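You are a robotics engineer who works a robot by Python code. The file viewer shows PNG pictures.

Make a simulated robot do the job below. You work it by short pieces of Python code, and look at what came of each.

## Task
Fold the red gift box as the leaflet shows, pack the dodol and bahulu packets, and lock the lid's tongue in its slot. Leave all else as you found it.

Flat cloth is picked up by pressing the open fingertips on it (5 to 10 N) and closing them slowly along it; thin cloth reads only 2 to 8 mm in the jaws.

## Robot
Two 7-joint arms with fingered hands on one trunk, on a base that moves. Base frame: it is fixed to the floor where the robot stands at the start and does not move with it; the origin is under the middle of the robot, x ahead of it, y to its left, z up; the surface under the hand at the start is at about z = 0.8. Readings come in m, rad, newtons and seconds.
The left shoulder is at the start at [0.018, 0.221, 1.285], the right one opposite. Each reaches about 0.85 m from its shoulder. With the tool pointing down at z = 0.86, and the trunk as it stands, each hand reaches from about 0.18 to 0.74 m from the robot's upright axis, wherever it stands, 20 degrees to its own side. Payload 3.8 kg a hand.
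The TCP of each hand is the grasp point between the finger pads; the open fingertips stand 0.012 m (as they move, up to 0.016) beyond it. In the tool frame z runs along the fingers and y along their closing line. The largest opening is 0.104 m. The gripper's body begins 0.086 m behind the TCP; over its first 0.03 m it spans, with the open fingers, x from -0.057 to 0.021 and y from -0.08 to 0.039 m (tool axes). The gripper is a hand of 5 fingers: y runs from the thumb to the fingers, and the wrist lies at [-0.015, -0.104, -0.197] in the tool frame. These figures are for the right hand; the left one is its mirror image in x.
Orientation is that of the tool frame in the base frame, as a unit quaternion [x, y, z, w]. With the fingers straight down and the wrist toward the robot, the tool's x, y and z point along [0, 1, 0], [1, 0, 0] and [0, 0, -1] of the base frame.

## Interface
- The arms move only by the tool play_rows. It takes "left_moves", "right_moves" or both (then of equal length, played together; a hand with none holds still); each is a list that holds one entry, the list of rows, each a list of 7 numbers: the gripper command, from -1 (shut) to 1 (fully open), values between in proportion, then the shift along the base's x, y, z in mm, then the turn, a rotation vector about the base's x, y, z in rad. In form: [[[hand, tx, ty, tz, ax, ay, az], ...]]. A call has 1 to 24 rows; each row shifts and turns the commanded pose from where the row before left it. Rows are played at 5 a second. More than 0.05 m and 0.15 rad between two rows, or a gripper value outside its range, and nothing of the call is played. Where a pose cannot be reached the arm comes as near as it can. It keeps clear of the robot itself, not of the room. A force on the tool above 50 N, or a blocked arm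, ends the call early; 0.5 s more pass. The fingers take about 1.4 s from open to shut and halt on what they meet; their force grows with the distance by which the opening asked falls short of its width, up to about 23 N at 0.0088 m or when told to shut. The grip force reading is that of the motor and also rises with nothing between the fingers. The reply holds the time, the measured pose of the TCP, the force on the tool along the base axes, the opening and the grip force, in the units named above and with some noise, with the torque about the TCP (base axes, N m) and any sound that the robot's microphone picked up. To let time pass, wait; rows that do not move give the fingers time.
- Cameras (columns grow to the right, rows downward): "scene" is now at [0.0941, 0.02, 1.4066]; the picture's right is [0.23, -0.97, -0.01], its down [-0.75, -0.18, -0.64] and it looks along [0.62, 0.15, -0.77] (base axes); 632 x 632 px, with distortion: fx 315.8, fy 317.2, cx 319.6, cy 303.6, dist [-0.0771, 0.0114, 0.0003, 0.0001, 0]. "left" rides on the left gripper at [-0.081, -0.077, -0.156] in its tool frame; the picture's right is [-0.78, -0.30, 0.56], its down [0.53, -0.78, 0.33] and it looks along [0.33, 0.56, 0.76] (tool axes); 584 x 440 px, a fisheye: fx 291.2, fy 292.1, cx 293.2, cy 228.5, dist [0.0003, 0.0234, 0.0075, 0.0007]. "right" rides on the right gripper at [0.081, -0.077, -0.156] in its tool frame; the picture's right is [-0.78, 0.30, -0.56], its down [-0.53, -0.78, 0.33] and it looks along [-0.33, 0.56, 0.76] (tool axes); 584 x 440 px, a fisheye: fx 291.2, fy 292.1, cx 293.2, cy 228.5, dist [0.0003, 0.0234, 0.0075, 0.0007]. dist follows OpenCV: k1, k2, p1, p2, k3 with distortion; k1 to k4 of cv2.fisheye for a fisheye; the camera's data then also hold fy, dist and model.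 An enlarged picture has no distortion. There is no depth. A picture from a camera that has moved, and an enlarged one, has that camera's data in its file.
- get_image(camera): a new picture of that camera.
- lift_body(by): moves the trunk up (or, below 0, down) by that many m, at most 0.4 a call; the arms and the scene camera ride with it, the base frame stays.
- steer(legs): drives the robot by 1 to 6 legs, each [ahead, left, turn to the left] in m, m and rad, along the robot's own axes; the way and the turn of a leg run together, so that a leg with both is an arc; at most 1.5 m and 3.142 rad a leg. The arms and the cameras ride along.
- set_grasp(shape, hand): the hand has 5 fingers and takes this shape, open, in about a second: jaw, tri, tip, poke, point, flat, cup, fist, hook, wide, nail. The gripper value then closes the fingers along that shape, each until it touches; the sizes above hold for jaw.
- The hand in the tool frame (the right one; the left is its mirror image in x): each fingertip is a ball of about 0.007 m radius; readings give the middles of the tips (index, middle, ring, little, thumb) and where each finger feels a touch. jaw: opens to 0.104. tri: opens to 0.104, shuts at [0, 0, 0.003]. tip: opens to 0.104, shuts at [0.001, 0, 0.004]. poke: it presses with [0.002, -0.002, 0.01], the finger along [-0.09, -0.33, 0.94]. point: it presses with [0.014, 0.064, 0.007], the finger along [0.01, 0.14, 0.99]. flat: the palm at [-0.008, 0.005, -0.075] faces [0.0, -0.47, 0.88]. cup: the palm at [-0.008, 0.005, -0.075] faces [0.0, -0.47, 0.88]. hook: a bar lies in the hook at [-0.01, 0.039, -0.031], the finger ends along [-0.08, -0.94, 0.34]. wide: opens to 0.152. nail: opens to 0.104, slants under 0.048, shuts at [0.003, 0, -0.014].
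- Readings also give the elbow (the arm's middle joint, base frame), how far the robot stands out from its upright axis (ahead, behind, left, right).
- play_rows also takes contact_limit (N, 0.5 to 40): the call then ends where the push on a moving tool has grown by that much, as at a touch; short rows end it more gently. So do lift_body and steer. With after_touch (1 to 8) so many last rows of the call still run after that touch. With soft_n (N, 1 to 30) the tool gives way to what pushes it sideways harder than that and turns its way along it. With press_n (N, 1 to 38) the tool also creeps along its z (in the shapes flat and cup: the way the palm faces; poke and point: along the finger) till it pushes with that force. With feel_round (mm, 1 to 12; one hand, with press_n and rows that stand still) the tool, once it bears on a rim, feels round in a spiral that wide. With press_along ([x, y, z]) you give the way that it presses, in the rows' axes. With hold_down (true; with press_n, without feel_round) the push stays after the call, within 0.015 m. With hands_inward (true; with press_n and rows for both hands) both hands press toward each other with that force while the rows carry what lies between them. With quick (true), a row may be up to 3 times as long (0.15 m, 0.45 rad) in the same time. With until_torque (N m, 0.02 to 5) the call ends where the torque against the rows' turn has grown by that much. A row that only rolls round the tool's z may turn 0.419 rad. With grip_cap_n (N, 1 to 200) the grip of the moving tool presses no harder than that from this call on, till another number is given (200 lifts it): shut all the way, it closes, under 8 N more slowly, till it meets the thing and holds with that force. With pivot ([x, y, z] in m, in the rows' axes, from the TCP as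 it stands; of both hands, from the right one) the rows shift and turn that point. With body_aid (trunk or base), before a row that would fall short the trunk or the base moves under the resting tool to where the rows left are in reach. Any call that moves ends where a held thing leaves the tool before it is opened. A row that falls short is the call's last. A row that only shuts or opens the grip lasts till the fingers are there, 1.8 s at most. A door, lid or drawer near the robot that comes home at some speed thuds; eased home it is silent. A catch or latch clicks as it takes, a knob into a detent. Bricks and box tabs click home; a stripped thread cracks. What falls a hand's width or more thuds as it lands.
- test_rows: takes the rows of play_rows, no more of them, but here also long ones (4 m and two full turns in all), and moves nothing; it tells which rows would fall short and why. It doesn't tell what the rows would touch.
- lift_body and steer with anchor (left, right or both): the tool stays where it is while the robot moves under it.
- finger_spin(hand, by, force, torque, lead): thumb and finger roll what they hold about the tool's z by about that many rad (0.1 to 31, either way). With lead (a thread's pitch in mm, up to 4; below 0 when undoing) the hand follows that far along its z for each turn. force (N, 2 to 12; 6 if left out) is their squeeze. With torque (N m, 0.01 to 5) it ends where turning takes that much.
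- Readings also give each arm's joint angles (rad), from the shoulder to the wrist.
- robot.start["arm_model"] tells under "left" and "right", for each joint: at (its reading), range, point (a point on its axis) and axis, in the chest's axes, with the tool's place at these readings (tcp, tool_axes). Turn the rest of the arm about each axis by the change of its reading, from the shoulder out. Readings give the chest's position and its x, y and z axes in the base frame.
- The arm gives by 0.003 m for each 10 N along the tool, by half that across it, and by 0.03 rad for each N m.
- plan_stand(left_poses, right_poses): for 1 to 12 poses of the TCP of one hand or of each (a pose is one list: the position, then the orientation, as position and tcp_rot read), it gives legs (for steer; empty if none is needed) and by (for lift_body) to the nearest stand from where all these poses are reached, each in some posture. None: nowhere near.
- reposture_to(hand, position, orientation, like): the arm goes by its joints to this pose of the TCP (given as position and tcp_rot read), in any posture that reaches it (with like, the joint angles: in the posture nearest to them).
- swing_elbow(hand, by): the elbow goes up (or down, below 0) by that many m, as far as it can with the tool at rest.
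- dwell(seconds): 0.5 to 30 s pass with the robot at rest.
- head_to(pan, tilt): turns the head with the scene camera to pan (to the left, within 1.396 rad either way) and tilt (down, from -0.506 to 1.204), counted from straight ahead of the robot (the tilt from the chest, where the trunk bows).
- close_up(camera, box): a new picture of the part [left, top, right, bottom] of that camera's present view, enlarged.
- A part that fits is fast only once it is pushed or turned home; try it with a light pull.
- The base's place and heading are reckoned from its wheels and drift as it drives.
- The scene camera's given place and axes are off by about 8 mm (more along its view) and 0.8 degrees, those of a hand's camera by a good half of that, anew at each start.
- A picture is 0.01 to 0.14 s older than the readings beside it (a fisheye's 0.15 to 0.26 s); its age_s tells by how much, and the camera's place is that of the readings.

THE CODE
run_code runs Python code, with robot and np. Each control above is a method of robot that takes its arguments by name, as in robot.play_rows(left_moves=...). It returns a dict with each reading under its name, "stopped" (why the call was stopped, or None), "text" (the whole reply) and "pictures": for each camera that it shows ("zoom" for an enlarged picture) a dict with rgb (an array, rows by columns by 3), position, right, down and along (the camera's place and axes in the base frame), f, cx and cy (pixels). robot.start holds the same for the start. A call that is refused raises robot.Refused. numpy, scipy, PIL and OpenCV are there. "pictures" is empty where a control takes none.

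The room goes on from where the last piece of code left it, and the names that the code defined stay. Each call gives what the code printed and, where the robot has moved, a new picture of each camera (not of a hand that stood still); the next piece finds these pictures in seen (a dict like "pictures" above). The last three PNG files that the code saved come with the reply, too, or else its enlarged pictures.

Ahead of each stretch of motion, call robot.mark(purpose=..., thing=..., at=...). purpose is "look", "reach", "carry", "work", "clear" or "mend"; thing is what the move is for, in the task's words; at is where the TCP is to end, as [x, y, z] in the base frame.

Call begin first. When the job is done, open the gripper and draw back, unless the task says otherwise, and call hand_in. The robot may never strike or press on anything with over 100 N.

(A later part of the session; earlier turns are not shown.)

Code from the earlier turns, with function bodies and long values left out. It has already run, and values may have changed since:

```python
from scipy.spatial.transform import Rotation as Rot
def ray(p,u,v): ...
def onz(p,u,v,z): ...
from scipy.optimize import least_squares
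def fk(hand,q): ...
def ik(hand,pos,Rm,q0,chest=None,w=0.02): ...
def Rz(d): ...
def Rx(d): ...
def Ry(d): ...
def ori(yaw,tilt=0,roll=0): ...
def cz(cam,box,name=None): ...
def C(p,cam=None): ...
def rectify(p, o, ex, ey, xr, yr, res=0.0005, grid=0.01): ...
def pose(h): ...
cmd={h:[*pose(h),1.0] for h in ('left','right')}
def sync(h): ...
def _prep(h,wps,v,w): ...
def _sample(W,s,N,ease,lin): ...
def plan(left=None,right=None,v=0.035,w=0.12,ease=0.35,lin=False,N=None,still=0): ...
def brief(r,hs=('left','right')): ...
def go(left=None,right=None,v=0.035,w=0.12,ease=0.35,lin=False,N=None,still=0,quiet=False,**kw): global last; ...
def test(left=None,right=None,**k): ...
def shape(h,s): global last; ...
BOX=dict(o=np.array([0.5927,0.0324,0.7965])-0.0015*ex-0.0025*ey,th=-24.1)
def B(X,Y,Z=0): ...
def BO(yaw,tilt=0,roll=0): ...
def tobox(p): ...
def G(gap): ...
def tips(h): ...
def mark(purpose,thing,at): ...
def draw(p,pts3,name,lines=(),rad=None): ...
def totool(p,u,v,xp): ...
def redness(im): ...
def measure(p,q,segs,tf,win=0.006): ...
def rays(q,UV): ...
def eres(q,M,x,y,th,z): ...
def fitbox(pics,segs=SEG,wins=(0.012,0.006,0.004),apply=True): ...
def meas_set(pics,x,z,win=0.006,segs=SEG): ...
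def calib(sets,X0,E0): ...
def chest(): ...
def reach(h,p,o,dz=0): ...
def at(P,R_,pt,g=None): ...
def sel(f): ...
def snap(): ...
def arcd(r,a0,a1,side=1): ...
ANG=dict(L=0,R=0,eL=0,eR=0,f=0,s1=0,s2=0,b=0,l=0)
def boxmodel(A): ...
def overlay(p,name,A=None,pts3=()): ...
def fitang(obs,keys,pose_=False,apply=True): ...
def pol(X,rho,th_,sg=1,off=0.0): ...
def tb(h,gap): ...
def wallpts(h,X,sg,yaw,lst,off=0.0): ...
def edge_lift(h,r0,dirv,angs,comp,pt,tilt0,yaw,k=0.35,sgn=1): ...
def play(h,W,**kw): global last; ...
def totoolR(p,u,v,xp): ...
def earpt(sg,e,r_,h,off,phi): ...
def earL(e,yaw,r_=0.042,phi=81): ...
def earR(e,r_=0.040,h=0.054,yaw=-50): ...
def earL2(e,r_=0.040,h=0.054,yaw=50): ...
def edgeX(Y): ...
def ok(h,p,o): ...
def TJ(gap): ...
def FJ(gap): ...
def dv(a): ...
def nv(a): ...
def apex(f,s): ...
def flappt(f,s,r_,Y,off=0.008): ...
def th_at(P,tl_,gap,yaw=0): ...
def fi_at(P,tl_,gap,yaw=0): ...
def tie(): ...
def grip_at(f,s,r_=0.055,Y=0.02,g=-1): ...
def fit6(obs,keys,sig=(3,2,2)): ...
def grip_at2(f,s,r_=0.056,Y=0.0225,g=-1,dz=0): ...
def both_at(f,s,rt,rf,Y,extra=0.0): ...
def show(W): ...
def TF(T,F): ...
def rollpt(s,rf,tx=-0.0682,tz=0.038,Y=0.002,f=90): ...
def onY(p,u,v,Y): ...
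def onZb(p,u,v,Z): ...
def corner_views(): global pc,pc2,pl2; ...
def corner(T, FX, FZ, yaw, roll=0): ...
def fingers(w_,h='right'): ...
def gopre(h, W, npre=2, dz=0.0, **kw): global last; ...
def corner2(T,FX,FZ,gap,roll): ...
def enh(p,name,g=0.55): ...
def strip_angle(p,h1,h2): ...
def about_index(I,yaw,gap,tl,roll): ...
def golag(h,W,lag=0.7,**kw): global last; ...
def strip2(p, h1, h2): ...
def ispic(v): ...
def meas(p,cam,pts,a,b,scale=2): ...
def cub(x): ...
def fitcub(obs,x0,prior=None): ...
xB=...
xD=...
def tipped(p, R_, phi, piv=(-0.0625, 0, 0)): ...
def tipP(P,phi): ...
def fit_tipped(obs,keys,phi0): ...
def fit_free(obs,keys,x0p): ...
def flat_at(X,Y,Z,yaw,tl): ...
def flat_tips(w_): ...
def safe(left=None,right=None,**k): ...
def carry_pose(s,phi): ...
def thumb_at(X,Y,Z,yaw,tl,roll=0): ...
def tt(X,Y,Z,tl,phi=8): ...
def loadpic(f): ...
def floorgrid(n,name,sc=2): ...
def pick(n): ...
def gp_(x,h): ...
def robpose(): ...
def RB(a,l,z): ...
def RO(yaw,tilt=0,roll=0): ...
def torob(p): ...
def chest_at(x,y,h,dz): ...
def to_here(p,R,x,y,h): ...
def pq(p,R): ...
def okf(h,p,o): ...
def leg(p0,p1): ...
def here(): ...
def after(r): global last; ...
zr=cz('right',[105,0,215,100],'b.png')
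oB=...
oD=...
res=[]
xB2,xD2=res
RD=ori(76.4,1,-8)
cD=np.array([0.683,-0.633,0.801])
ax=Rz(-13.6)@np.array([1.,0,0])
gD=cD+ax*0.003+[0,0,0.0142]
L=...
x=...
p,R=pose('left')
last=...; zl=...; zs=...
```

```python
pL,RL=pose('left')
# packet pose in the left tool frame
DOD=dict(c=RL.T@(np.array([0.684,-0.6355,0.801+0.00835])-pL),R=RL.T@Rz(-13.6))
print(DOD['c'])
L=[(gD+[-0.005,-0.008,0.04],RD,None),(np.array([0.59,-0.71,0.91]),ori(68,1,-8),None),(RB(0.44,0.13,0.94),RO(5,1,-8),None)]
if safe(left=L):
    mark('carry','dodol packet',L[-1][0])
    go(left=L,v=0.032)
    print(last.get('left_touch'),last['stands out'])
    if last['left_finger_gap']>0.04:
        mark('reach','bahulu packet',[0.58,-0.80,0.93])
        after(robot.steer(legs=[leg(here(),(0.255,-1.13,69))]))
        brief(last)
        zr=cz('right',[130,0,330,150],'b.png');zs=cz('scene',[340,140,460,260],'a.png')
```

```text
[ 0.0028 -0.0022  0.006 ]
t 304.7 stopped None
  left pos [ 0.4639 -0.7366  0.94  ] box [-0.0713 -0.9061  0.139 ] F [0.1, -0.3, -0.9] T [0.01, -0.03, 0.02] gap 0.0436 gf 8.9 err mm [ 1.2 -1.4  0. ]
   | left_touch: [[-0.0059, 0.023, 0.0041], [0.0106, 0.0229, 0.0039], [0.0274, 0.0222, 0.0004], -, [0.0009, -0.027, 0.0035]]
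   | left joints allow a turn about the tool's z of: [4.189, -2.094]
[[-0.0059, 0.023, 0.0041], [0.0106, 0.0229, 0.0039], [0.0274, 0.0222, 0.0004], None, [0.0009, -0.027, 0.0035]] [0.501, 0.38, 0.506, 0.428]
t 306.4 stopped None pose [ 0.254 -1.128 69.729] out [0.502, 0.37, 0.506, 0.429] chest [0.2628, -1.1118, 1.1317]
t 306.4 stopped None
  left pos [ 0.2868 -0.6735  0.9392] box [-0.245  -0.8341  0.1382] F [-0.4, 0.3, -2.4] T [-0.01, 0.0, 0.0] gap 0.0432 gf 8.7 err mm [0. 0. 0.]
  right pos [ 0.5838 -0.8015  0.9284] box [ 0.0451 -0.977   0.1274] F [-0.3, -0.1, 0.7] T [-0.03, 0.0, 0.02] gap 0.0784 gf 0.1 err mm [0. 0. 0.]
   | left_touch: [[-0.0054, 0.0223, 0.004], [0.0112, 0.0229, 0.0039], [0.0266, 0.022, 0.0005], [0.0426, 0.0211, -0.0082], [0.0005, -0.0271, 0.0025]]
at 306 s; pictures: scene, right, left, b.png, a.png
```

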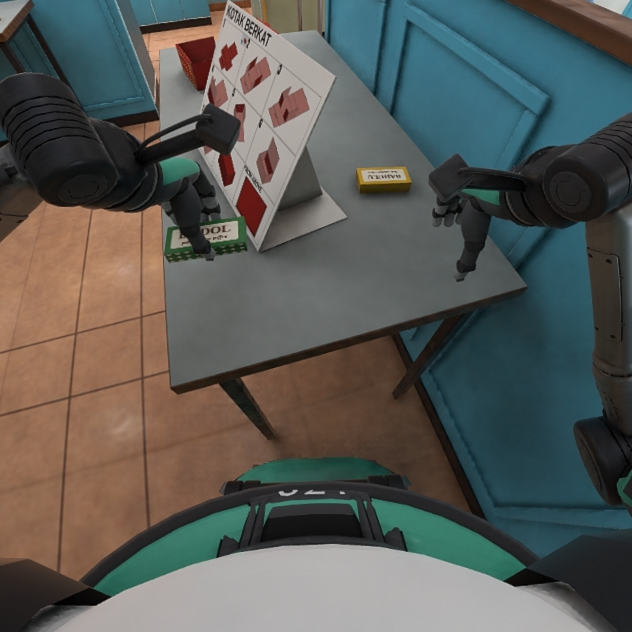

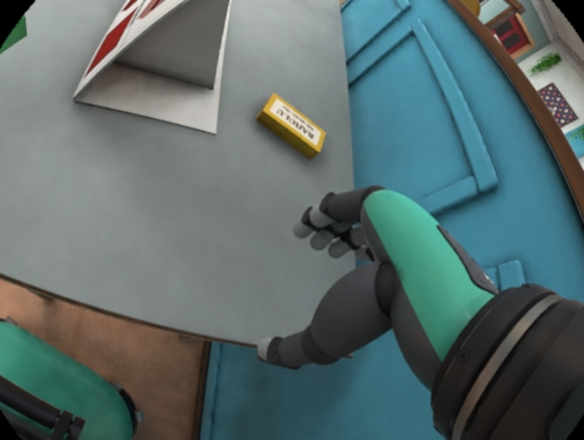

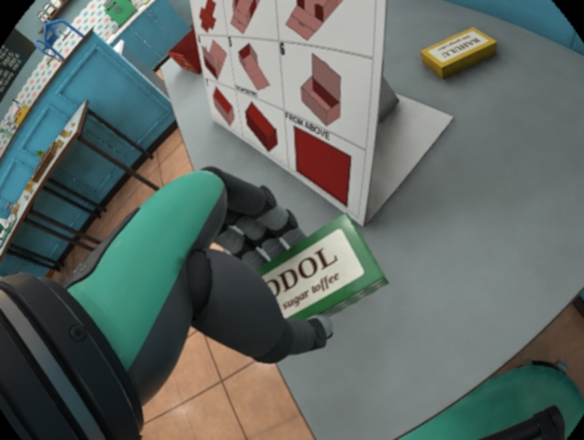

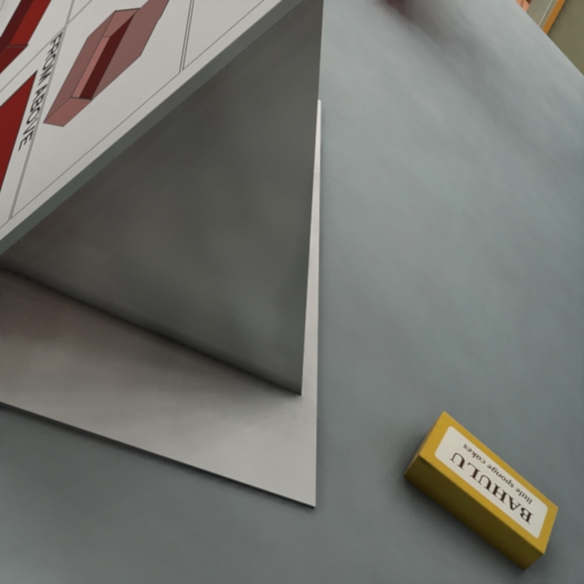

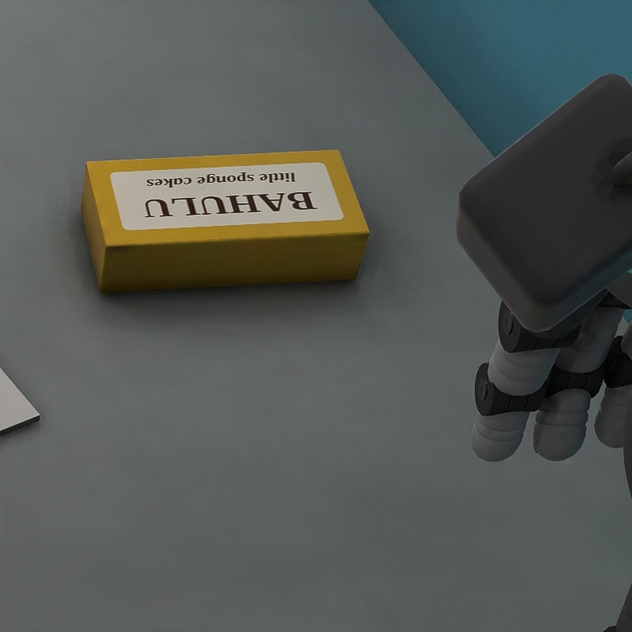

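```python
oB=[(zs,{(-1,-1,1):(106,247),(1,-1,1):(370,233),(1,1,1):(338,150),(-1,1,1):(86,161),(-1,-1,0):(101,293),(1,-1,0):(356,279)}),
    (zr,{(-1,-1,1):(417,456),(1,-1,1):(545,555),(1,1,1):(558,507),(-1,1,1):(444,411),(-1,-1,0):(404,477),(1,-1,0):(529,570)})]
for k in oB: fitcub([k],xB2)
xB3=fitcub(oB,xB2,prior=[(3,0.109,3e-4),(4,0.0545,3e-4),(5,0.023,3e-4)])
sc=dict(seen['scene']);sc['cam']='scene'
top=onz(C(sc),336,76,1.057);print('leaflet top corner',top.round(3),onz(C(sc),347,217,0.803).round(3))
RBa=ori(90+xB3[2],1,8)
cB=np.array([xB3[0],xB3[1],0.801]);axB=Rz(xB3[2])@np.array([1.,0,0])
gB=cB-axB*0.002+[0,0,0.0165]
Rr=[(np.array([0.655,-0.69,0.895]),ori(71,0,8),G(0.08)),(gB+[0.004,-0.022,0.052],RBa,G(0.08)),(gB+[0,0,0.024],RBa,G(0.08))]
for p,R,_ in Rr+[(gB,RBa,0)]:
    cam=p+R@np.array([0.081,-0.077,-0.156]);print(cam.round(3),np.linalg.norm(cam-top).round(3));reach('right',p,R)
print(ok('right',gB,RBa),safe(right=Rr))
```

```text
[  0.659   -0.5174 -17.5552   0.1093   0.0556   0.0227] rms 0.14
[  0.6644  -0.5197 -17.1684   0.1107   0.0573   0.02  ] rms 0.43
[  0.661   -0.5198 -17.3863   0.1091   0.0546   0.0228] rms 1.76
leaflet top corner [ 0.51  -0.57   1.057] [ 0.542 -0.584  0.803]
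[ 0.575 -0.744  1.061] 0.186
right [ 0.655 -0.69   0.895] [ 0.58  0.44 -0.12  1.97  0.52 -1.62  0.34] 0.0 0.0 elbow [ 0.64 -1.07  0.89] wrist [ 0.66 -0.8   1.09]
[ 0.585 -0.594  1.037] 0.081
right [ 0.663 -0.541  0.87 ] [ 1.    0.22 -0.29  1.24  0.41 -1.36  0.21] 0.0 0.0 elbow [ 0.62 -0.95  0.95] wrist [ 0.67 -0.65  1.06]
[ 0.581 -0.572  1.009] 0.086
right [ 0.659 -0.519  0.842] [ 1.04  0.17 -0.3   1.08  0.39 -1.25  0.19] 0.1 0.0 elbow [ 0.61 -0.94  0.96] wrist [ 0.67 -0.63  1.04]
[ 0.581 -0.572  0.985] 0.101
right [ 0.659 -0.519  0.818] [ 1.01  0.17 -0.31  1.05  0.39 -1.19  0.18] 0.1 0.0 elbow [ 0.6  -0.95  0.95] wrist [ 0.67 -0.63  1.01]
ok True
at 306 s; pictures: scene
```

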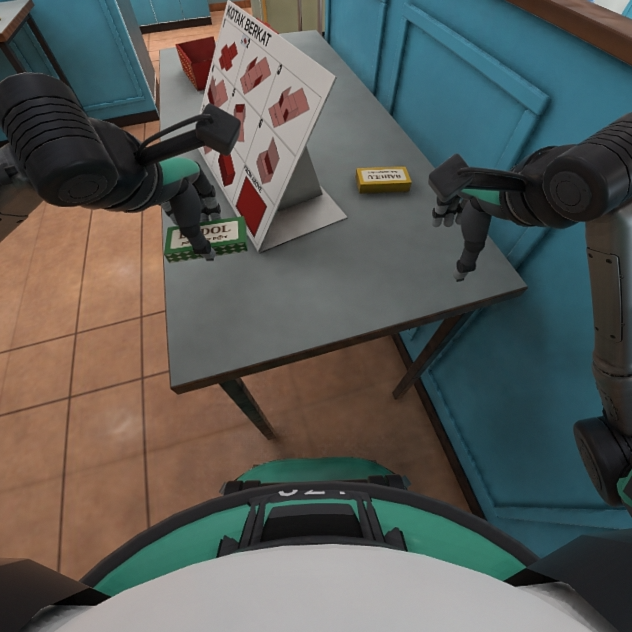

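```python
mark('reach','bahulu packet',gB)
go(right=Rr,v=0.032)
print(last['right_joint angles'],last['right_elbow'],last['stands out'])
zr=cz('right',[174,170,394,390],'b.png');zs=cz('scene',[330,120,450,240],'a.png')
```

```text
t 309.3 stopped None
  right pos [ 0.6587 -0.5217  0.842 ] box [ 0.1341 -0.7013  0.041 ] F [0.3, -0.6, -0.3] T [0.0, -0.03, 0.04] gap 0.0784 gf 0.0 err mm [-0.4 -2.5  0.5]
   | left_touch: [[-0.0063, 0.0231, 0.0042], [0.0112, 0.0229, 0.0042], [0.0278, 0.0225, 0.0006], -, [-0.0001, -0.0276, 0.0027]]
   | right joints allow a turn about the tool's z of: [1.222, -0.873]
[1.04, 0.213, -0.361, 1.098, 0.438, -1.243, 0.22] [0.6112, -0.9475, 0.9598] [0.784, 0.37, 0.506, 0.339]
at 309 s; pictures: scene, right, b.png, a.png
```

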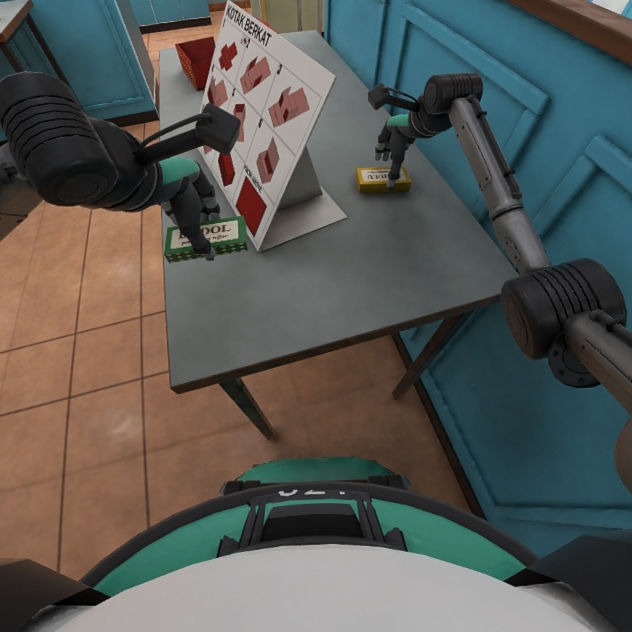

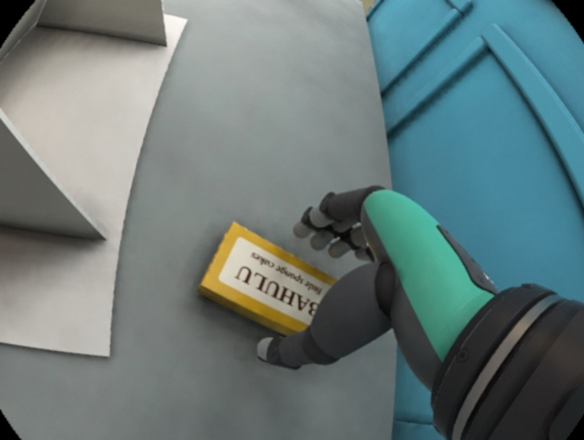

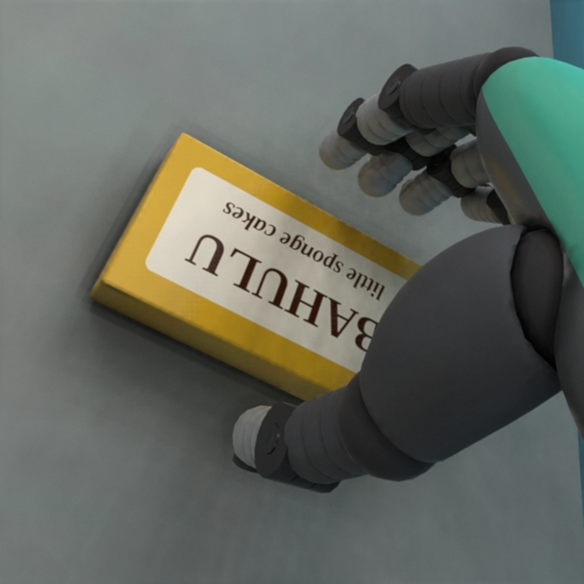

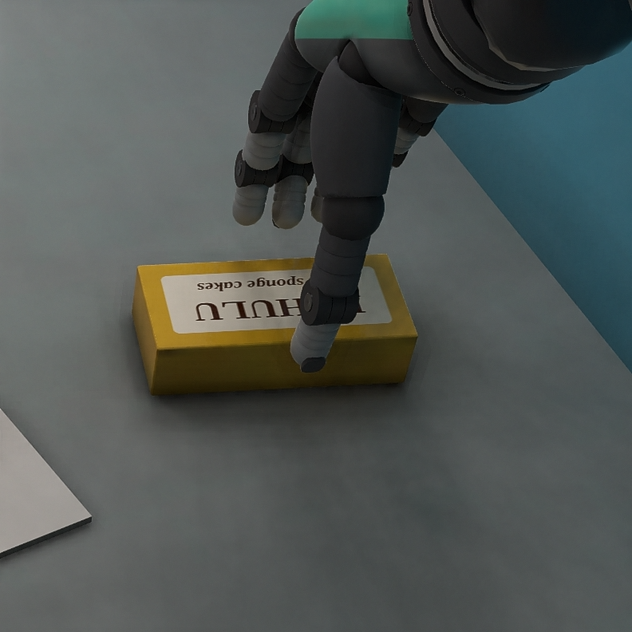

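```python
x=fitcub([(zr,{(-1,1,1):(183,132),(-1,-1,1):(100,279),(-1,-1,0):(90,297)})],xB3,prior=[(2,-17.5,0.5),(3,0.109,1e-4),(4,0.0546,1e-4),(5,0.0228,1e-4)])
p,R=pose('right');print('centre in tool',(R.T@(np.array([x[0],x[1],p[2]])-p)).round(4))
if np.hypot(x[0]-cB[0],x[1]-cB[1])<0.006:
    go(right=[(gB+[0.0005,0.003,0.0],RBa,G(0.074))],N=3)
    mark('work','bahulu packet',gB)
    last=robot.play_rows(right_moves=[[[-1,0,0,0,0,0,0]]],grip_cap_n=9);cmd['right'][2]=-1
    brief(last,['right']);print(last['right_fingertips'])
    zr=cz('right',[174,170,394,390],'b.png');zs=cz('scene',[330,120,450,240],'a.png')
```

```text
[  0.6598  -0.5205 -17.6053   0.109    0.0546   0.0228] rms 0.28
centre in tool [-0.0007  0.0015 -0.0001]
t 310.8 stopped None
  right pos [ 0.6585 -0.5181  0.8182] box [ 0.1341 -0.6977  0.0172] F [0.7, 0.3, 0.1] T [0.03, 0.01, 0.01] gap 0.0736 gf 0.1 err mm [-1.1 -1.9  0.7]
   | left_touch: [[-0.0062, 0.0223, 0.0037], [0.0102, 0.0229, 0.0046], [0.0269, 0.0214, -0.0002], -, [-0.0004, -0.0275, 0.0022]]
   | right joints allow a turn about the tool's z of: [1.047, -0.873]
t 312.6 stopped None
  right pos [ 0.6587 -0.5181  0.818 ] box [ 0.1343 -0.6977  0.017 ] F [-0.9, -0.6, 0.4] T [-0.03, -0.01, -0.02] gap 0.0514 gf 9.1 err mm [-0.9 -1.9  0.5]
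   | left_mean force: [-0.12, 0.02, -1.07]
   | left_touch: [[-0.0061, 0.0232, 0.0044], [0.0113, 0.0233, 0.0036], [0.0279, 0.0218, 0.0005], -, [0.0, -0.027, 0.0027]]
   | right_mean force: [-0.09, 0.0, -0.19]
   | right_touch: [[0.0056, 0.0273, 0.0038], [-0.0108, 0.0272, 0.0045], [-0.0272, 0.0273, 0.0009], -, [-0.0001, -0.0277, 0.0033]]
   | right joints allow a turn about the tool's z of: [1.047, -0.873]
[[0.0058, 0.0321, 0.0037], [-0.0106, 0.0322, 0.0043], [-0.0276, 0.032, 0.0013], [-0.0426, 0.0421, -0.0134], [0.0003, -0.0337, 0.0029]]
at 313 s; pictures: scene, right, b.png, a.png
```

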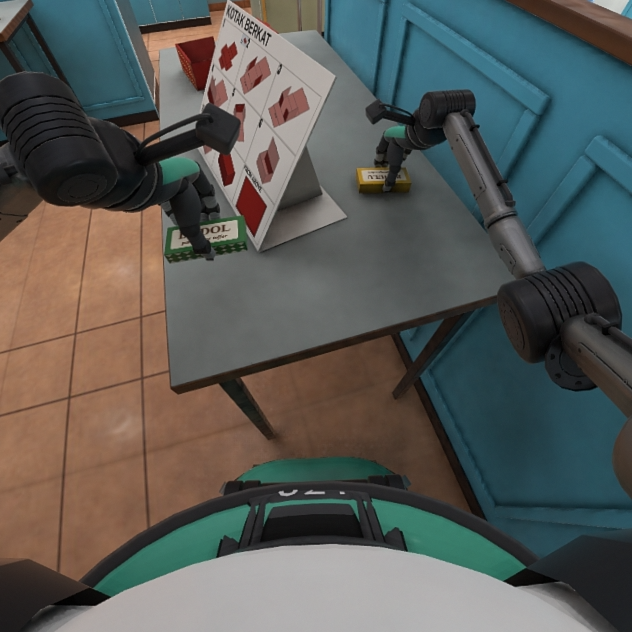

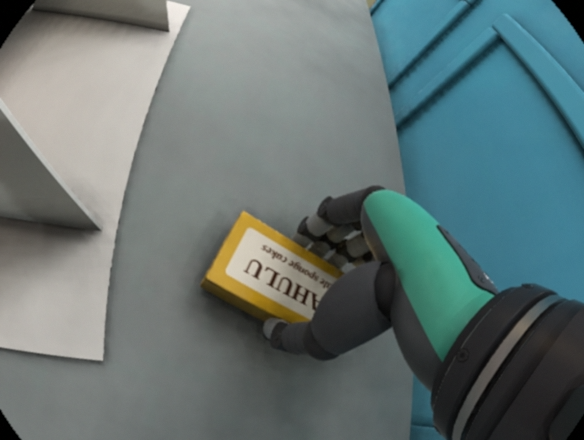

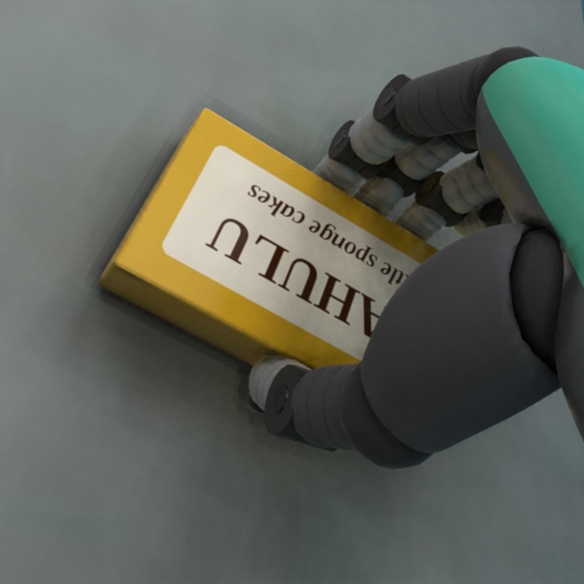

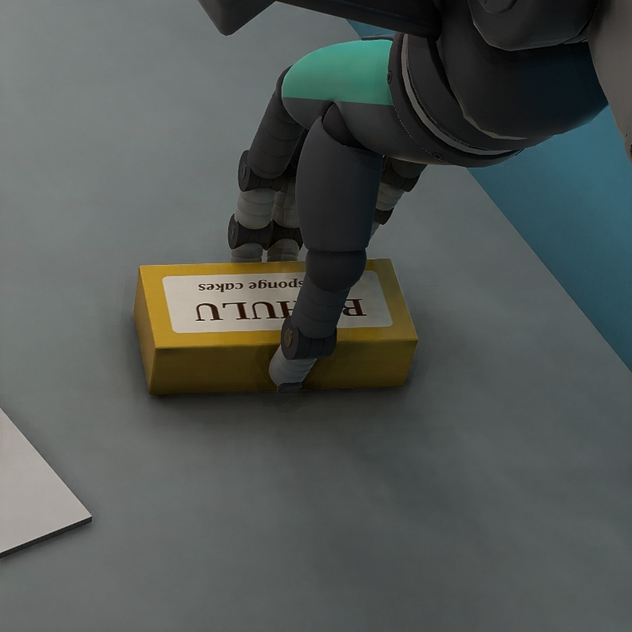

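```python
pR,RR=pose('right')
BAH=dict(c=RR.T@(np.array([0.6595,-0.519,0.801+0.0114])-pR),R=RR.T@Rz(-17.5))
Rr=[(gB+[0.003,-0.006,0.03],RBa,None),(np.array([0.655,-0.62,0.89]),RBa,None),(RB(0.47,-0.15,0.95),RO(0,1,8),None)]
print(Rr[-1][0])
if safe(right=Rr):
    mark('carry','bahulu packet',Rr[-1][0])
    go(right=Rr,v=0.032)
    print(last['stands out'],last['right_elbow'])
    if last['right_finger_gap']>0.045:
        mark('carry','dodol and bahulu packets',[0.22,-1.0,1.10])
        after(robot.steer(legs=[leg(here(),(-0.23,-0.80,-6))]))
        if not last['stopped']:
            after(robot.lift_body(by=0.15))
        brief(last)
```

```text
[ 0.5574 -0.7388  0.95  ]
t 315.3 stopped None
  right pos [ 0.557  -0.7401  0.9495] box [ 0.0215 -0.9143  0.1485] F [-0.7, 0.5, -0.4] T [0.02, 0.02, -0.02] gap 0.0504 gf 9.0 err mm [-0.4 -1.3 -0.5]
   | left_touch: [[-0.007, 0.0231, 0.004], [0.0096, 0.0225, 0.0041], [0.0267, 0.0219, 0.0007], [0.0428, 0.021, -0.0071], [0.0001, -0.0269, 0.0031]]
   | right_touch: [[0.0056, 0.0265, 0.0046], [-0.0092, 0.027, 0.0041], [-0.0274, 0.0259, -0.0004], -, [0.0008, -0.0282, 0.0031]]
   | right joints allow a turn about the tool's z of: [1.92, -3.84]
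[0.536, 0.37, 0.506, 0.404] [0.6405, -1.0532, 0.9018]
t 320.0 stopped None pose [-0.23  -0.801 -8.881] out [0.536, 0.382, 0.507, 0.403] chest [-0.213, -0.8027, 1.1314]
   | cut short: leg 1
t 322.4 stopped None pose [-0.23  -0.801 -8.881] out [0.537, 0.383, 0.473, 0.398] chest [-0.2497, -0.7961, 1.2831]
t 322.4 stopped None
  left pos [ 0.2225 -0.7408  1.0886] box [-0.3126 -0.8981  0.2876] F [0.6, 0.1, -1.4] T [-0.02, -0.03, 0.03] gap 0.0439 gf 8.8 err mm [0. 0. 0.]
  right pos [ 0.2102 -1.0171  1.0991] box [-0.3389 -1.1734  0.2981] F [-0.6, 0.0, -0.8] T [-0.02, 0.0, 0.01] gap 0.0498 gf 8.6 err mm [0. 0. 0.]
   | left_touch: [[-0.0058, 0.0234, 0.0035], [0.0113, 0.0225, 0.004], [0.027, 0.0212, 0.0003], -, [-0.0003, -0.0273, 0.0026]]
   | right_touch: [[0.0058, 0.0289, 0.0038], [-0.0107, 0.0272, 0.0042], [-0.027, 0.0265, 0.0], -, [-0.0001, -0.0277, 0.0035]]
at 322 s; pictures: scene, right, left
```

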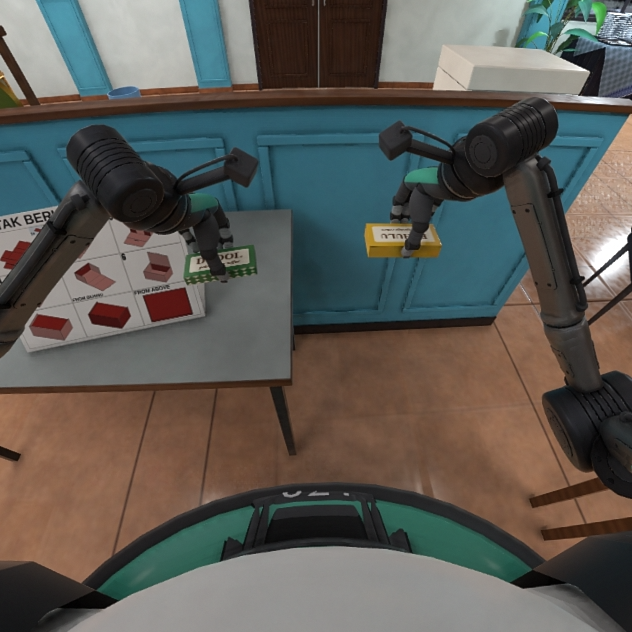

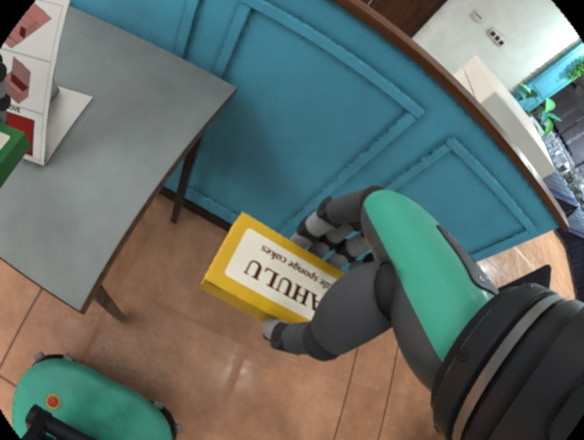

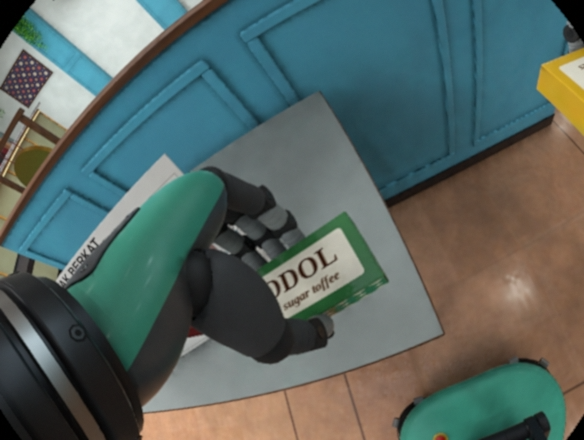

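```python
sc=dict(seen['scene']);sc['cam']='scene'
for n,(u,v),z in [('FRcorner (0.18,-0.79)',(292,378),0.801),('BRcorner (0.78,-0.88)',(292,209),0.801),('edge',(5,388),0.801),('leaf FR (0.384,-0.623)',(205,316),0.803),('leaf FL (0.363,-0.20)',(25,351),0.803),('footFR',(292,455),0),('footFL (0.42,0.44)',(18,458),0)]:
    print(n,onz(C(sc),u,v,z).round(3))
```

```text
FRcorner (0.18,-0.79) [ 0.157 -0.818  0.801]
BRcorner (0.78,-0.88) [ 0.762 -0.904  0.801]
edge [ 0.244 -0.192  0.801]
leaf FR (0.384,-0.623) [ 0.358 -0.632  0.803]
leaf FL (0.363,-0.20) [ 0.335 -0.205  0.803]
footFR [ 0.205 -0.772  0.   ]
footFL (0.42,0.44) [0.389 0.421 0.   ]
at 322 s; pictures: none, as the robot has not moved
```

```python
mark('carry','dodol and bahulu packets',[0.478,0.04,1.10])
after(robot.steer(legs=[leg(here(),(0.018,0.215,-4.5))]))
brief(last)
```

```text
t 328.7 stopped None pose [ 0.031  0.215 -4.985] out [0.536, 0.367, 0.473, 0.398] chest [0.0098, 0.2169, 1.2822]
t 328.7 stopped None
  left pos [0.4799 0.3033 1.0893] box [-0.0028  0.1317  0.2883] F [-0.7, 0.1, -1.0] T [-0.01, -0.04, 0.02] gap 0.0418 gf 9.4 err mm [0. 0. 0.]
  right pos [0.486  0.0247 1.1014] box [-0.0108 -0.1469  0.3004] F [0.3, 0.3, -0.7] T [0.0, 0.03, -0.01] gap 0.0498 gf 8.6 err mm [0. 0. 0.]
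   | left_touch: [[-0.0073, 0.023, 0.0043], [0.0112, 0.0233, 0.0039], [0.0272, 0.022, 0.0001], [0.0427, 0.0213, -0.0074], [0.0013, -0.0268, 0.0026]]
   | right_touch: [[0.0063, 0.0278, 0.0042], [-0.011, 0.0262, 0.0038], [-0.0273, 0.0272, -0.0002], -, [-0.0005, -0.0277, 0.0036]]
at 329 s; pictures: scene, right, left
```

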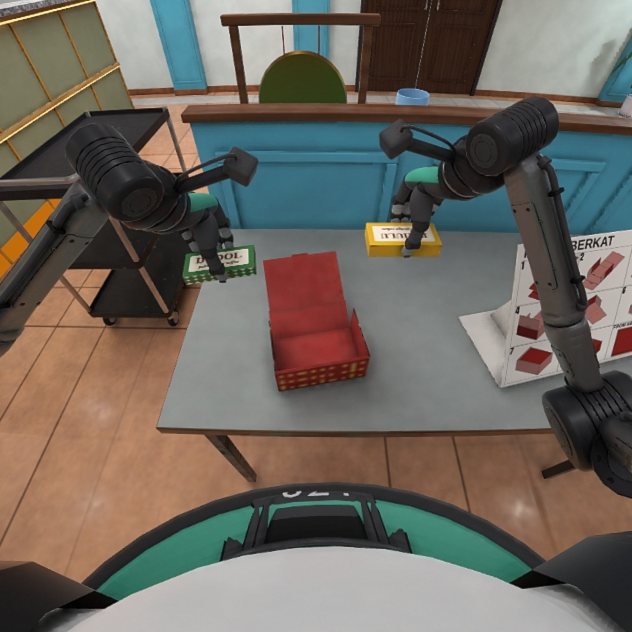

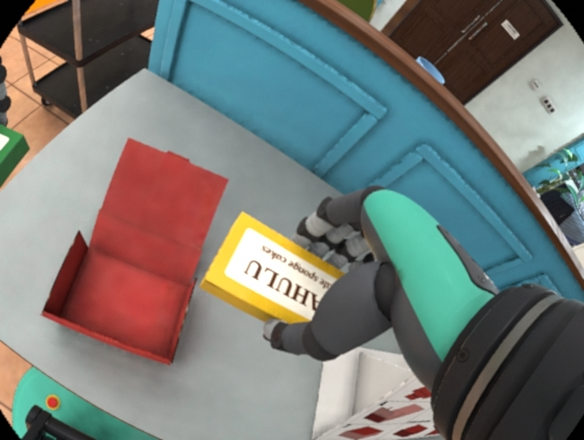

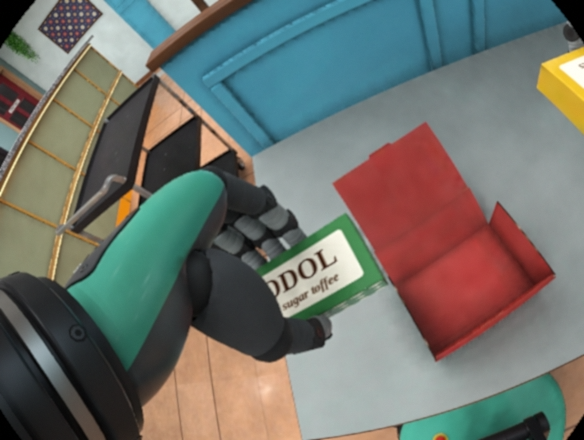

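```python
print(ANG,BOX)
zs=cz('scene',[240,245,390,395],'a.png');zr=cz('right',[20,125,270,375],'b.png');zl=cz('left',[320,115,570,365],'c.png')
```

```text
{'L': np.float64(90.48091666384411), 'R': np.float64(89.0750685672146), 'eL': 90, 'eR': 94, 'f': np.float64(89.06070237377078), 's1': 80, 's2': 100, 'b': np.float64(31.50663503858199), 'l': np.float64(2.139016241576761)} {'o': array([0.4894, 0.1719, 0.801 ]), 'th': np.float64(2.8938968968596375)}
at 329 s; pictures: a.png, b.png, c.png
```

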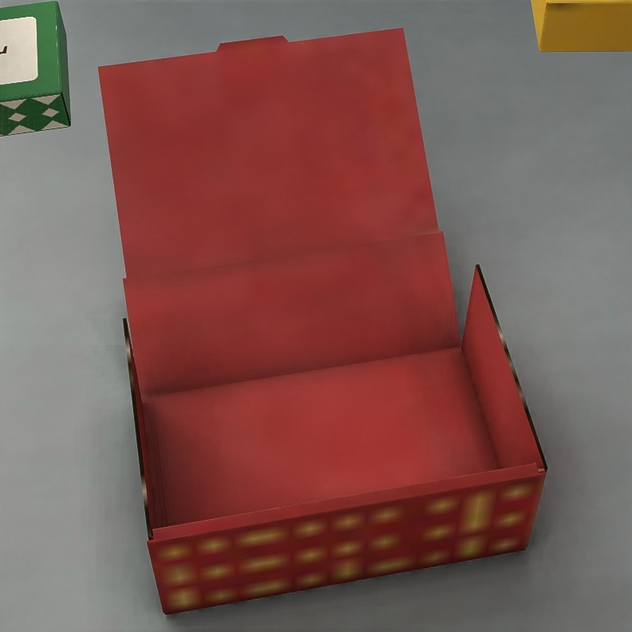

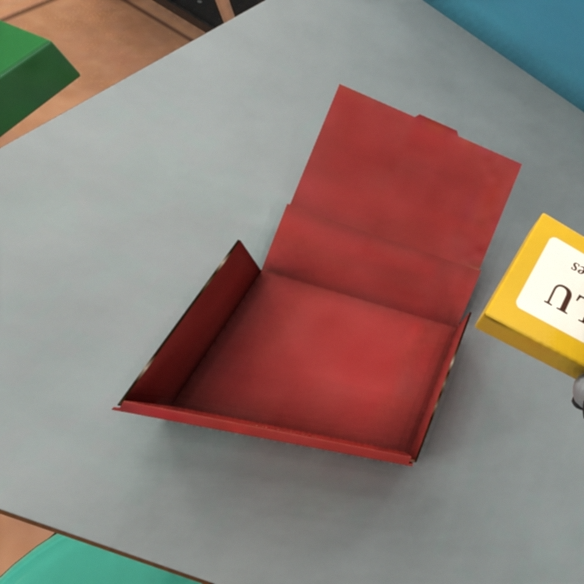

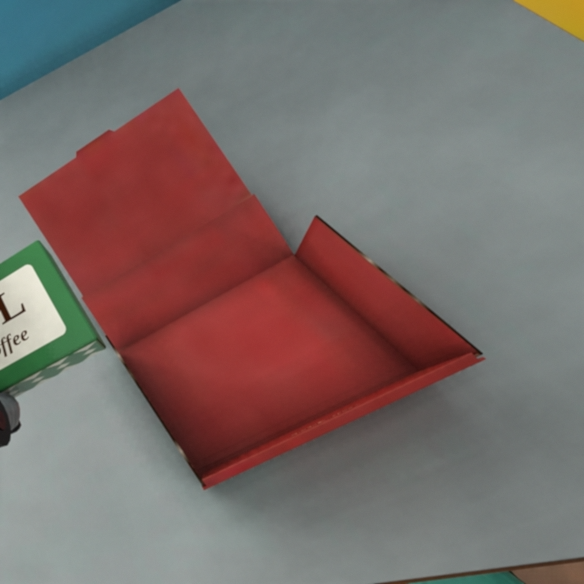

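```python
os_=(zs,{'bfL':(164,614),'bfR':(526,549),'ftL':(148,541),'ftR':(545,472),'tbL':(124,319),'tbR':(478,265),'bbR':(461,346),'btL':(123,279),'btR':(443,231),'lidL':(98,67),'lidR':(403,28)})
or_=(zr,{'ftL':(112,408),'ftR':(412,465),'tbL':(239,240),'tbR':(470,314),'bbL':(262,269),'btL':(287,204),'lidL':(339,84),'lidR':(522,164)})
ol_=(zl,{'ftL':(205,489),'ftR':(485,358),'tbR':(317,216),'bbR':(295,254),'btR':(253,194),'lidL':(19,196),'lidR':(179,88)})
for o in (or_,ol_): fitang([o],['b','l'],pose_=True,apply=False)
fitang([os_,or_,ol_],['b','l','L','R','f'],pose_=True,apply=False)
fitang([os_],['b','l'],pose_=True)
print(BOX,ANG,torob(BOX['o']))
BOXW={'o':BOX['o'].copy(),'th':BOX['th']}
```

```text
{'b': np.float64(34.5), 'l': np.float64(-0.6)} [0.4609 0.1642 3.0915] res mm [0.8 0.5 0.1 1.2 2.2 0.1 0.3 1.1]
{'b': np.float64(30.6), 'l': np.float64(4.0)} [0.4609 0.1644 3.1718] res mm [1.1 1.  0.4 1.5 0.4 0.5 0.4]
{'b': np.float64(32.2), 'l': np.float64(1.7), 'L': np.float64(90.6), 'R': np.float64(88.6), 'f': np.float64(88.3)} [0.4609 0.1638 3.335 ] res mm [2.3 2.3 1.1 0.7 0.6 0.6 1.8 0.8 0.7 0.6 0.5 0.8 0.4 0.5 1.5 2.5 0.6 0.3 0.3 1.  1.4 0.8 1.2 0.9 0.6 0.1]
{'b': np.float64(34.3), 'l': np.float64(-0.9)} [0.4602 0.1631 3.5756] res mm [1.3 1.5 0.7 0.7 0.4 0.8 2.3 0.8 0.6 0.9 0.6]
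{'o': array([0.4602, 0.1631, 0.801 ]), 'th': np.float64(3.5756216247311103)} {'L': np.float64(90.48091666384411), 'R': np.float64(89.0750685672146), 'eL': 90, 'eR': 94, 'f': np.float64(89.06070237377078), 's1': 80, 's2': 100, 'b': np.float64(34.329178708323376), 'l': np.float64(-0.8896556247736278)} [ 0.4321 -0.014   0.801 ]
at 329 s; pictures: none, as the robot has not moved
```

```python
BOX['o'][:2]=[0.4607,0.1638];BOX['th']=3.35;ANG['b']=33;ANG['l']=1
hl=cz('left',[130,150,410,430],'c.png');hr=cz('right',[174,150,454,430],'b.png')
```

```text
at 329 s; pictures: c.png, b.png
```

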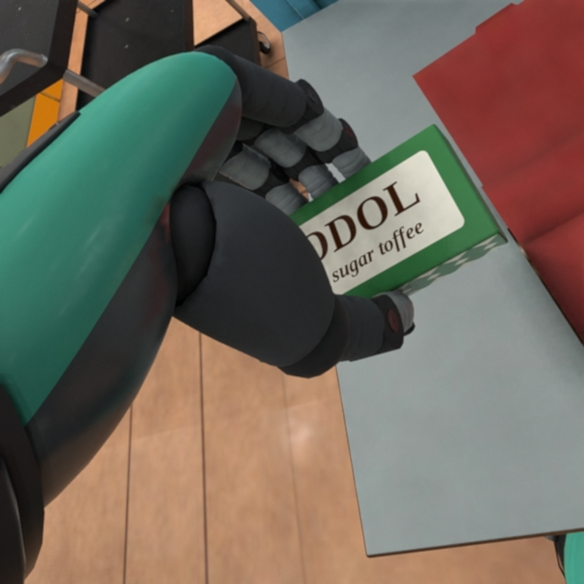

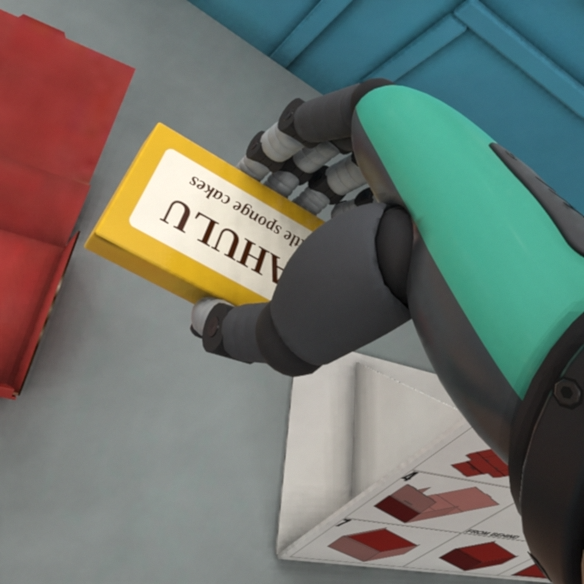

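```python
def prof(pic,h,uvs,x0=0.0):
    p,R=pose(h);out=[]
    for u,v in uvs:
        o,d=ray(C(pic),u,v);o=R.T@(o-p);d=R.T@d
        out.append((o+d*(x0-o[0])/d[0])[1:])
    return np.array(out).round(4)
print(prof(hl,'left',[(412,335),(400,350),(365,360),(335,364),(305,377),(280,368),(230,345),(175,316),(130,410),(50,500)]))
print(prof(hr,'right',[(195,335),(205,350),(240,362),(265,364),(295,376),(330,363),(370,343),(410,318),(450,400)]))
def seat(pic,h,d,dims,P0):
    p,R=pose(h)
    def f(x):
        Rp=Rot.from_rotvec(x[3:]).as_matrix()@P0['R'];out=[]
        for k,uv in d.items():
            o,dd=ray(C(pic),*uv);v=p+R@(P0['c']+x[:3]+Rp@(np.array([k[0]/2,k[1]/2,k[2]-0.5])*dims))-o;out+=list((v-dd*(v@dd))*1000)
        return np.r_[out,x[:3]*300,x[3:]*10]
    s=least_squares(f,np.zeros(6));print((s.x[:3]*1000).round(1),np.degrees(s.x[3:]).round(1),s.fun.round(1))
seat(hl,'left',{(1,1,1):(434,125),(1,-1,1):(499,232),(1,-1,0):(508,241)},np.array([0.1044,0.049,0.0167]),DOD)
seat(hr,'right',{(-1,1,1):(160,122),(-1,-1,1):(94,231),(-1,-1,0):(84,248)},np.array([0.109,0.0546,0.0228]),BAH)
print(DOD,BAH)
```

```text
[[-0.0406  0.0103]
 [-0.046  -0.0028]
 [-0.0488 -0.0263]
 [-0.0496 -0.0417]
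 [-0.0523 -0.0553]
 [-0.05   -0.0634]
 [-0.0448 -0.0775]
 [-0.0392 -0.0907]
 [-0.0554 -0.1011]
 [-0.0651 -0.1129]]
[[-0.0429  0.0088]
 [-0.0488 -0.0029]
 [-0.0528 -0.028 ]
 [-0.0532 -0.0416]
 [-0.0561 -0.0564]
 [-0.0525 -0.069 ]
 [-0.0476 -0.0814]
 [-0.0421 -0.0924]
 [-0.0589 -0.1033]]
[ 4.   0.  -0.2] [-0.9 -1.5 -1.8] [ 0.1 -0.2  0.1  0.1 -0.2  0.  -0.2  0.  -0.1  1.2  0.  -0.1 -0.2 -0.3 -0.3]
[ 0.4 -2.1 -0.3] [ 0.3 -0.8  2.4] [-0.2  0.3 -0.1 -0.1 -0.4 -0.   0.5  0.1  0.1  0.1 -0.6 -0.1  0.1 -0.1  0.4]
{'c': array([ 0.0028, -0.0022,  0.006 ]), 'R': array([[-0.9897, -0.0015, -0.143 ],
       [ 0.0013,  0.9998, -0.0191],
       [ 0.143 , -0.0191, -0.9895]])} {'c': array([-0.0018, -0.0005,  0.0054]), 'R': array([[-0.9906,  0.0015,  0.137 ],
       [-0.0006,  0.9999, -0.0151],
       [-0.137 , -0.015 , -0.9905]])}
at 329 s; pictures: none, as the robot has not moved
```

```python
DOD['c']=np.array([0.004,-0.0022,0.006])
def place(P0,dims,R,X,Y,gap=0.0):
    Rp=R@P0['R'];low=min((Rp@(np.array([i,j,-1])*dims/2))[2] for i in (-1,1) for j in (-1,1))
    return B(X,Y,0.0018+gap-low)-R@P0['c']
dD=np.array([0.1044,0.049,0.0167]);dB=np.array([0.109,0.0546,0.0228])
RLp=BO(-90,5,-8);RRp=BO(90,4,8)
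pLp=place(DOD,dD,RLp,0.003,0.038);pRp=place(BAH,dB,RRp,0.0025,-0.033)
print(tobox(pLp),tobox(pRp))
dl=Rz(BOX['th'])
L=[(pLp+dl@[0.008,0.012,0.135],BO(-82,5,-8),None),(pLp+dl@[0.005,0,0.075],RLp,None),(pLp+dl@[0.003,0,0.022],RLp,None)]
Rr=[(pRp+dl@[0.01,-0.105,0.17],BO(75,4,8),None)]
reach('left',pLp,RLp);reach('right',pRp,RRp);reach('right',*Rr[0][:2])
if safe(left=L,right=Rr,v=0.028,w=0.125):
    mark('carry','dodol packet',pLp)
    go(left=L,right=Rr,v=0.028,w=0.125)
    zs=cz('scene',[240,245,390,395],'a.png')
```

```text
[-0.0001  0.0352  0.0183] [ 0.0015 -0.0321  0.0204]
left [0.459 0.199 0.819] [ 0.57  0.33 -0.8   1.36  1.1  -1.26 -0.82] 0.0 0.0 elbow [0.24 0.49 1.05] wrist [0.5  0.29 1.02]
right [0.464 0.132 0.821] [ 0.56  0.14 -0.52  1.17  0.95 -1.55 -1.26] 0.1 0.0 elbow [ 0.2  -0.05  1.04] wrist [0.51 0.04 1.02]
right [0.48  0.028 0.991] [ 0.63  0.35 -0.28  1.54  1.1  -1.85 -0.9 ] 0.0 0.0 elbow [ 0.2  -0.11  1.07] wrist [ 0.5  -0.07  1.19]
t 332.5 stopped None
  left pos [0.4608 0.1993 0.8416] box [0.0022 0.0354 0.0406] F [-0.4, 0.8, -0.9] T [0.0, 0.03, 0.04] gap 0.0419 gf 9.3 err mm [-0.7  0.2  0.3]
  right pos [0.4803 0.0278 0.9915] box [ 0.0116 -0.1369  0.1905] F [0.9, 1.0, -0.7] T [0.0, 0.02, 0.01] gap 0.0498 gf 8.5 err mm [0.1 0.2 0.1]
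   | left_touch: [[-0.0054, 0.0237, 0.0049], [0.0116, 0.0232, 0.0048], [0.0273, 0.0217, 0.001], -, [-0.0002, -0.0268, 0.0026]]
   | right_touch: [[0.0061, 0.0276, 0.0042], [-0.0105, 0.0272, 0.0039], [-0.0273, 0.0262, 0.0005], -, [0.0002, -0.0284, 0.0028]]
   | left joints allow a turn about the tool's z of: [1.222, -2.618]
   | right joints allow a turn about the tool's z of: [1.92, -2.094]
at 333 s; pictures: scene, right, left, a.png
```

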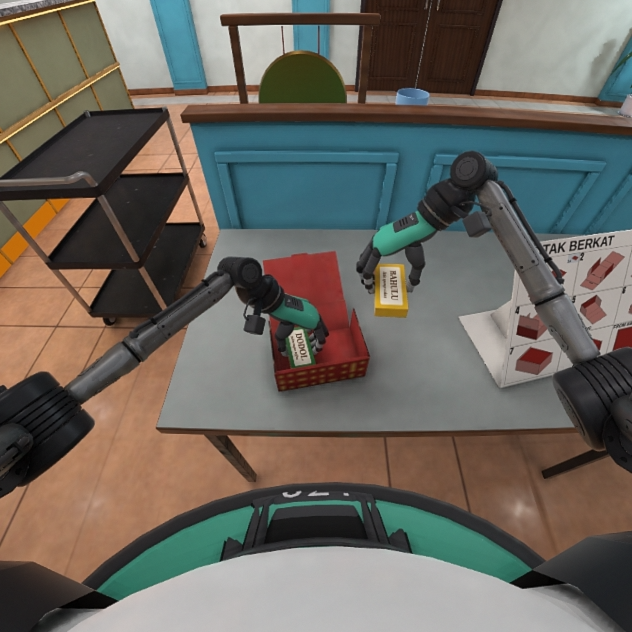

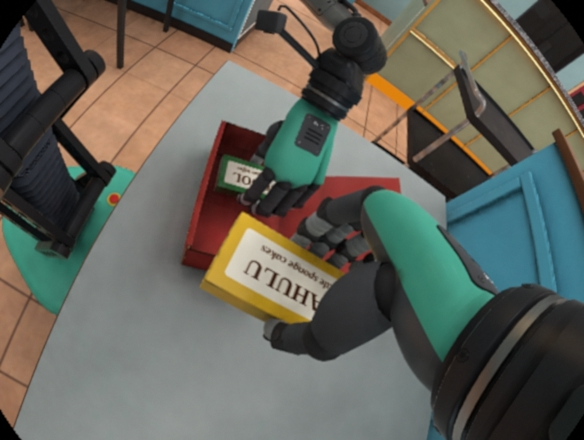

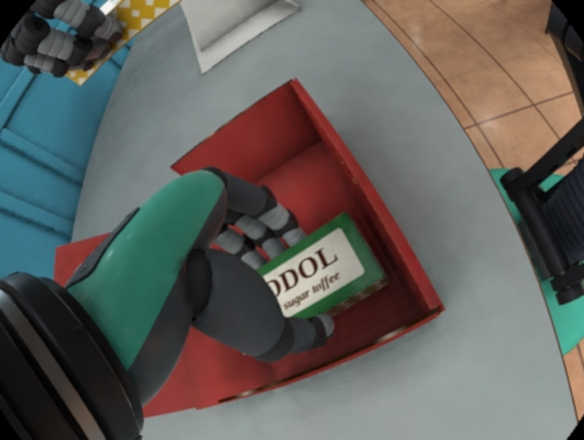

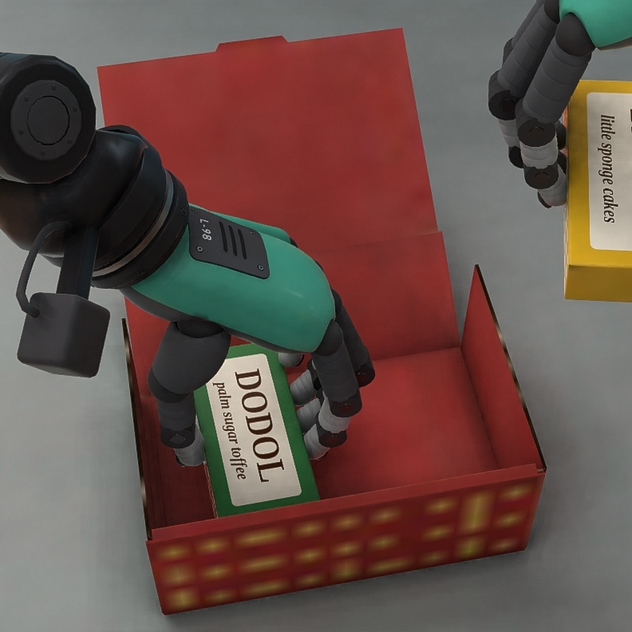

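```python
go(left=[(pLp+dl@[0.0005,0.0005,-0.004],RLp,None)],N=5,lin=True,ease=0,contact_limit=2.0)
zl=cz('left',[190,130,470,410],'c.png');zs=cz('scene',[240,245,390,395],'a.png')
```

```text
t 334.3 stopped stopped in row 5 (left hand): the force on the tool changed by as much as was asked; the commanded pose now lies on the row's line, as far along as the tool got
  left pos [0.4594 0.1992 0.8178] box [0.0008 0.0354 0.0168] F [-0.7, -1.2, -0.4] T [-0.01, 0.0, 0.0] gap 0.0425 gf 9.2 err mm [0. 0. 0.]
   | left_touch: [[-0.0053, 0.023, 0.0041], [0.0097, 0.0221, 0.0044], [0.0262, 0.0204, 0.0006], [0.0429, 0.02, -0.0086], [0.0, -0.0268, 0.0029]]
   | right_touch: [[0.0062, 0.0269, 0.0043], [-0.0117, 0.0269, 0.0036], [-0.0263, 0.0274, -0.0005], -, [0.0001, -0.0276, 0.0031]]
   | left joints allow a turn about the tool's z of: [1.047, -2.618]
   | stopped in row 5 (left hand): the force on the tool changed by as much as was asked; the commanded pose now lies on the row's line, as far along as the tool got
at 334 s; pictures: scene, left, c.png, a.png
```

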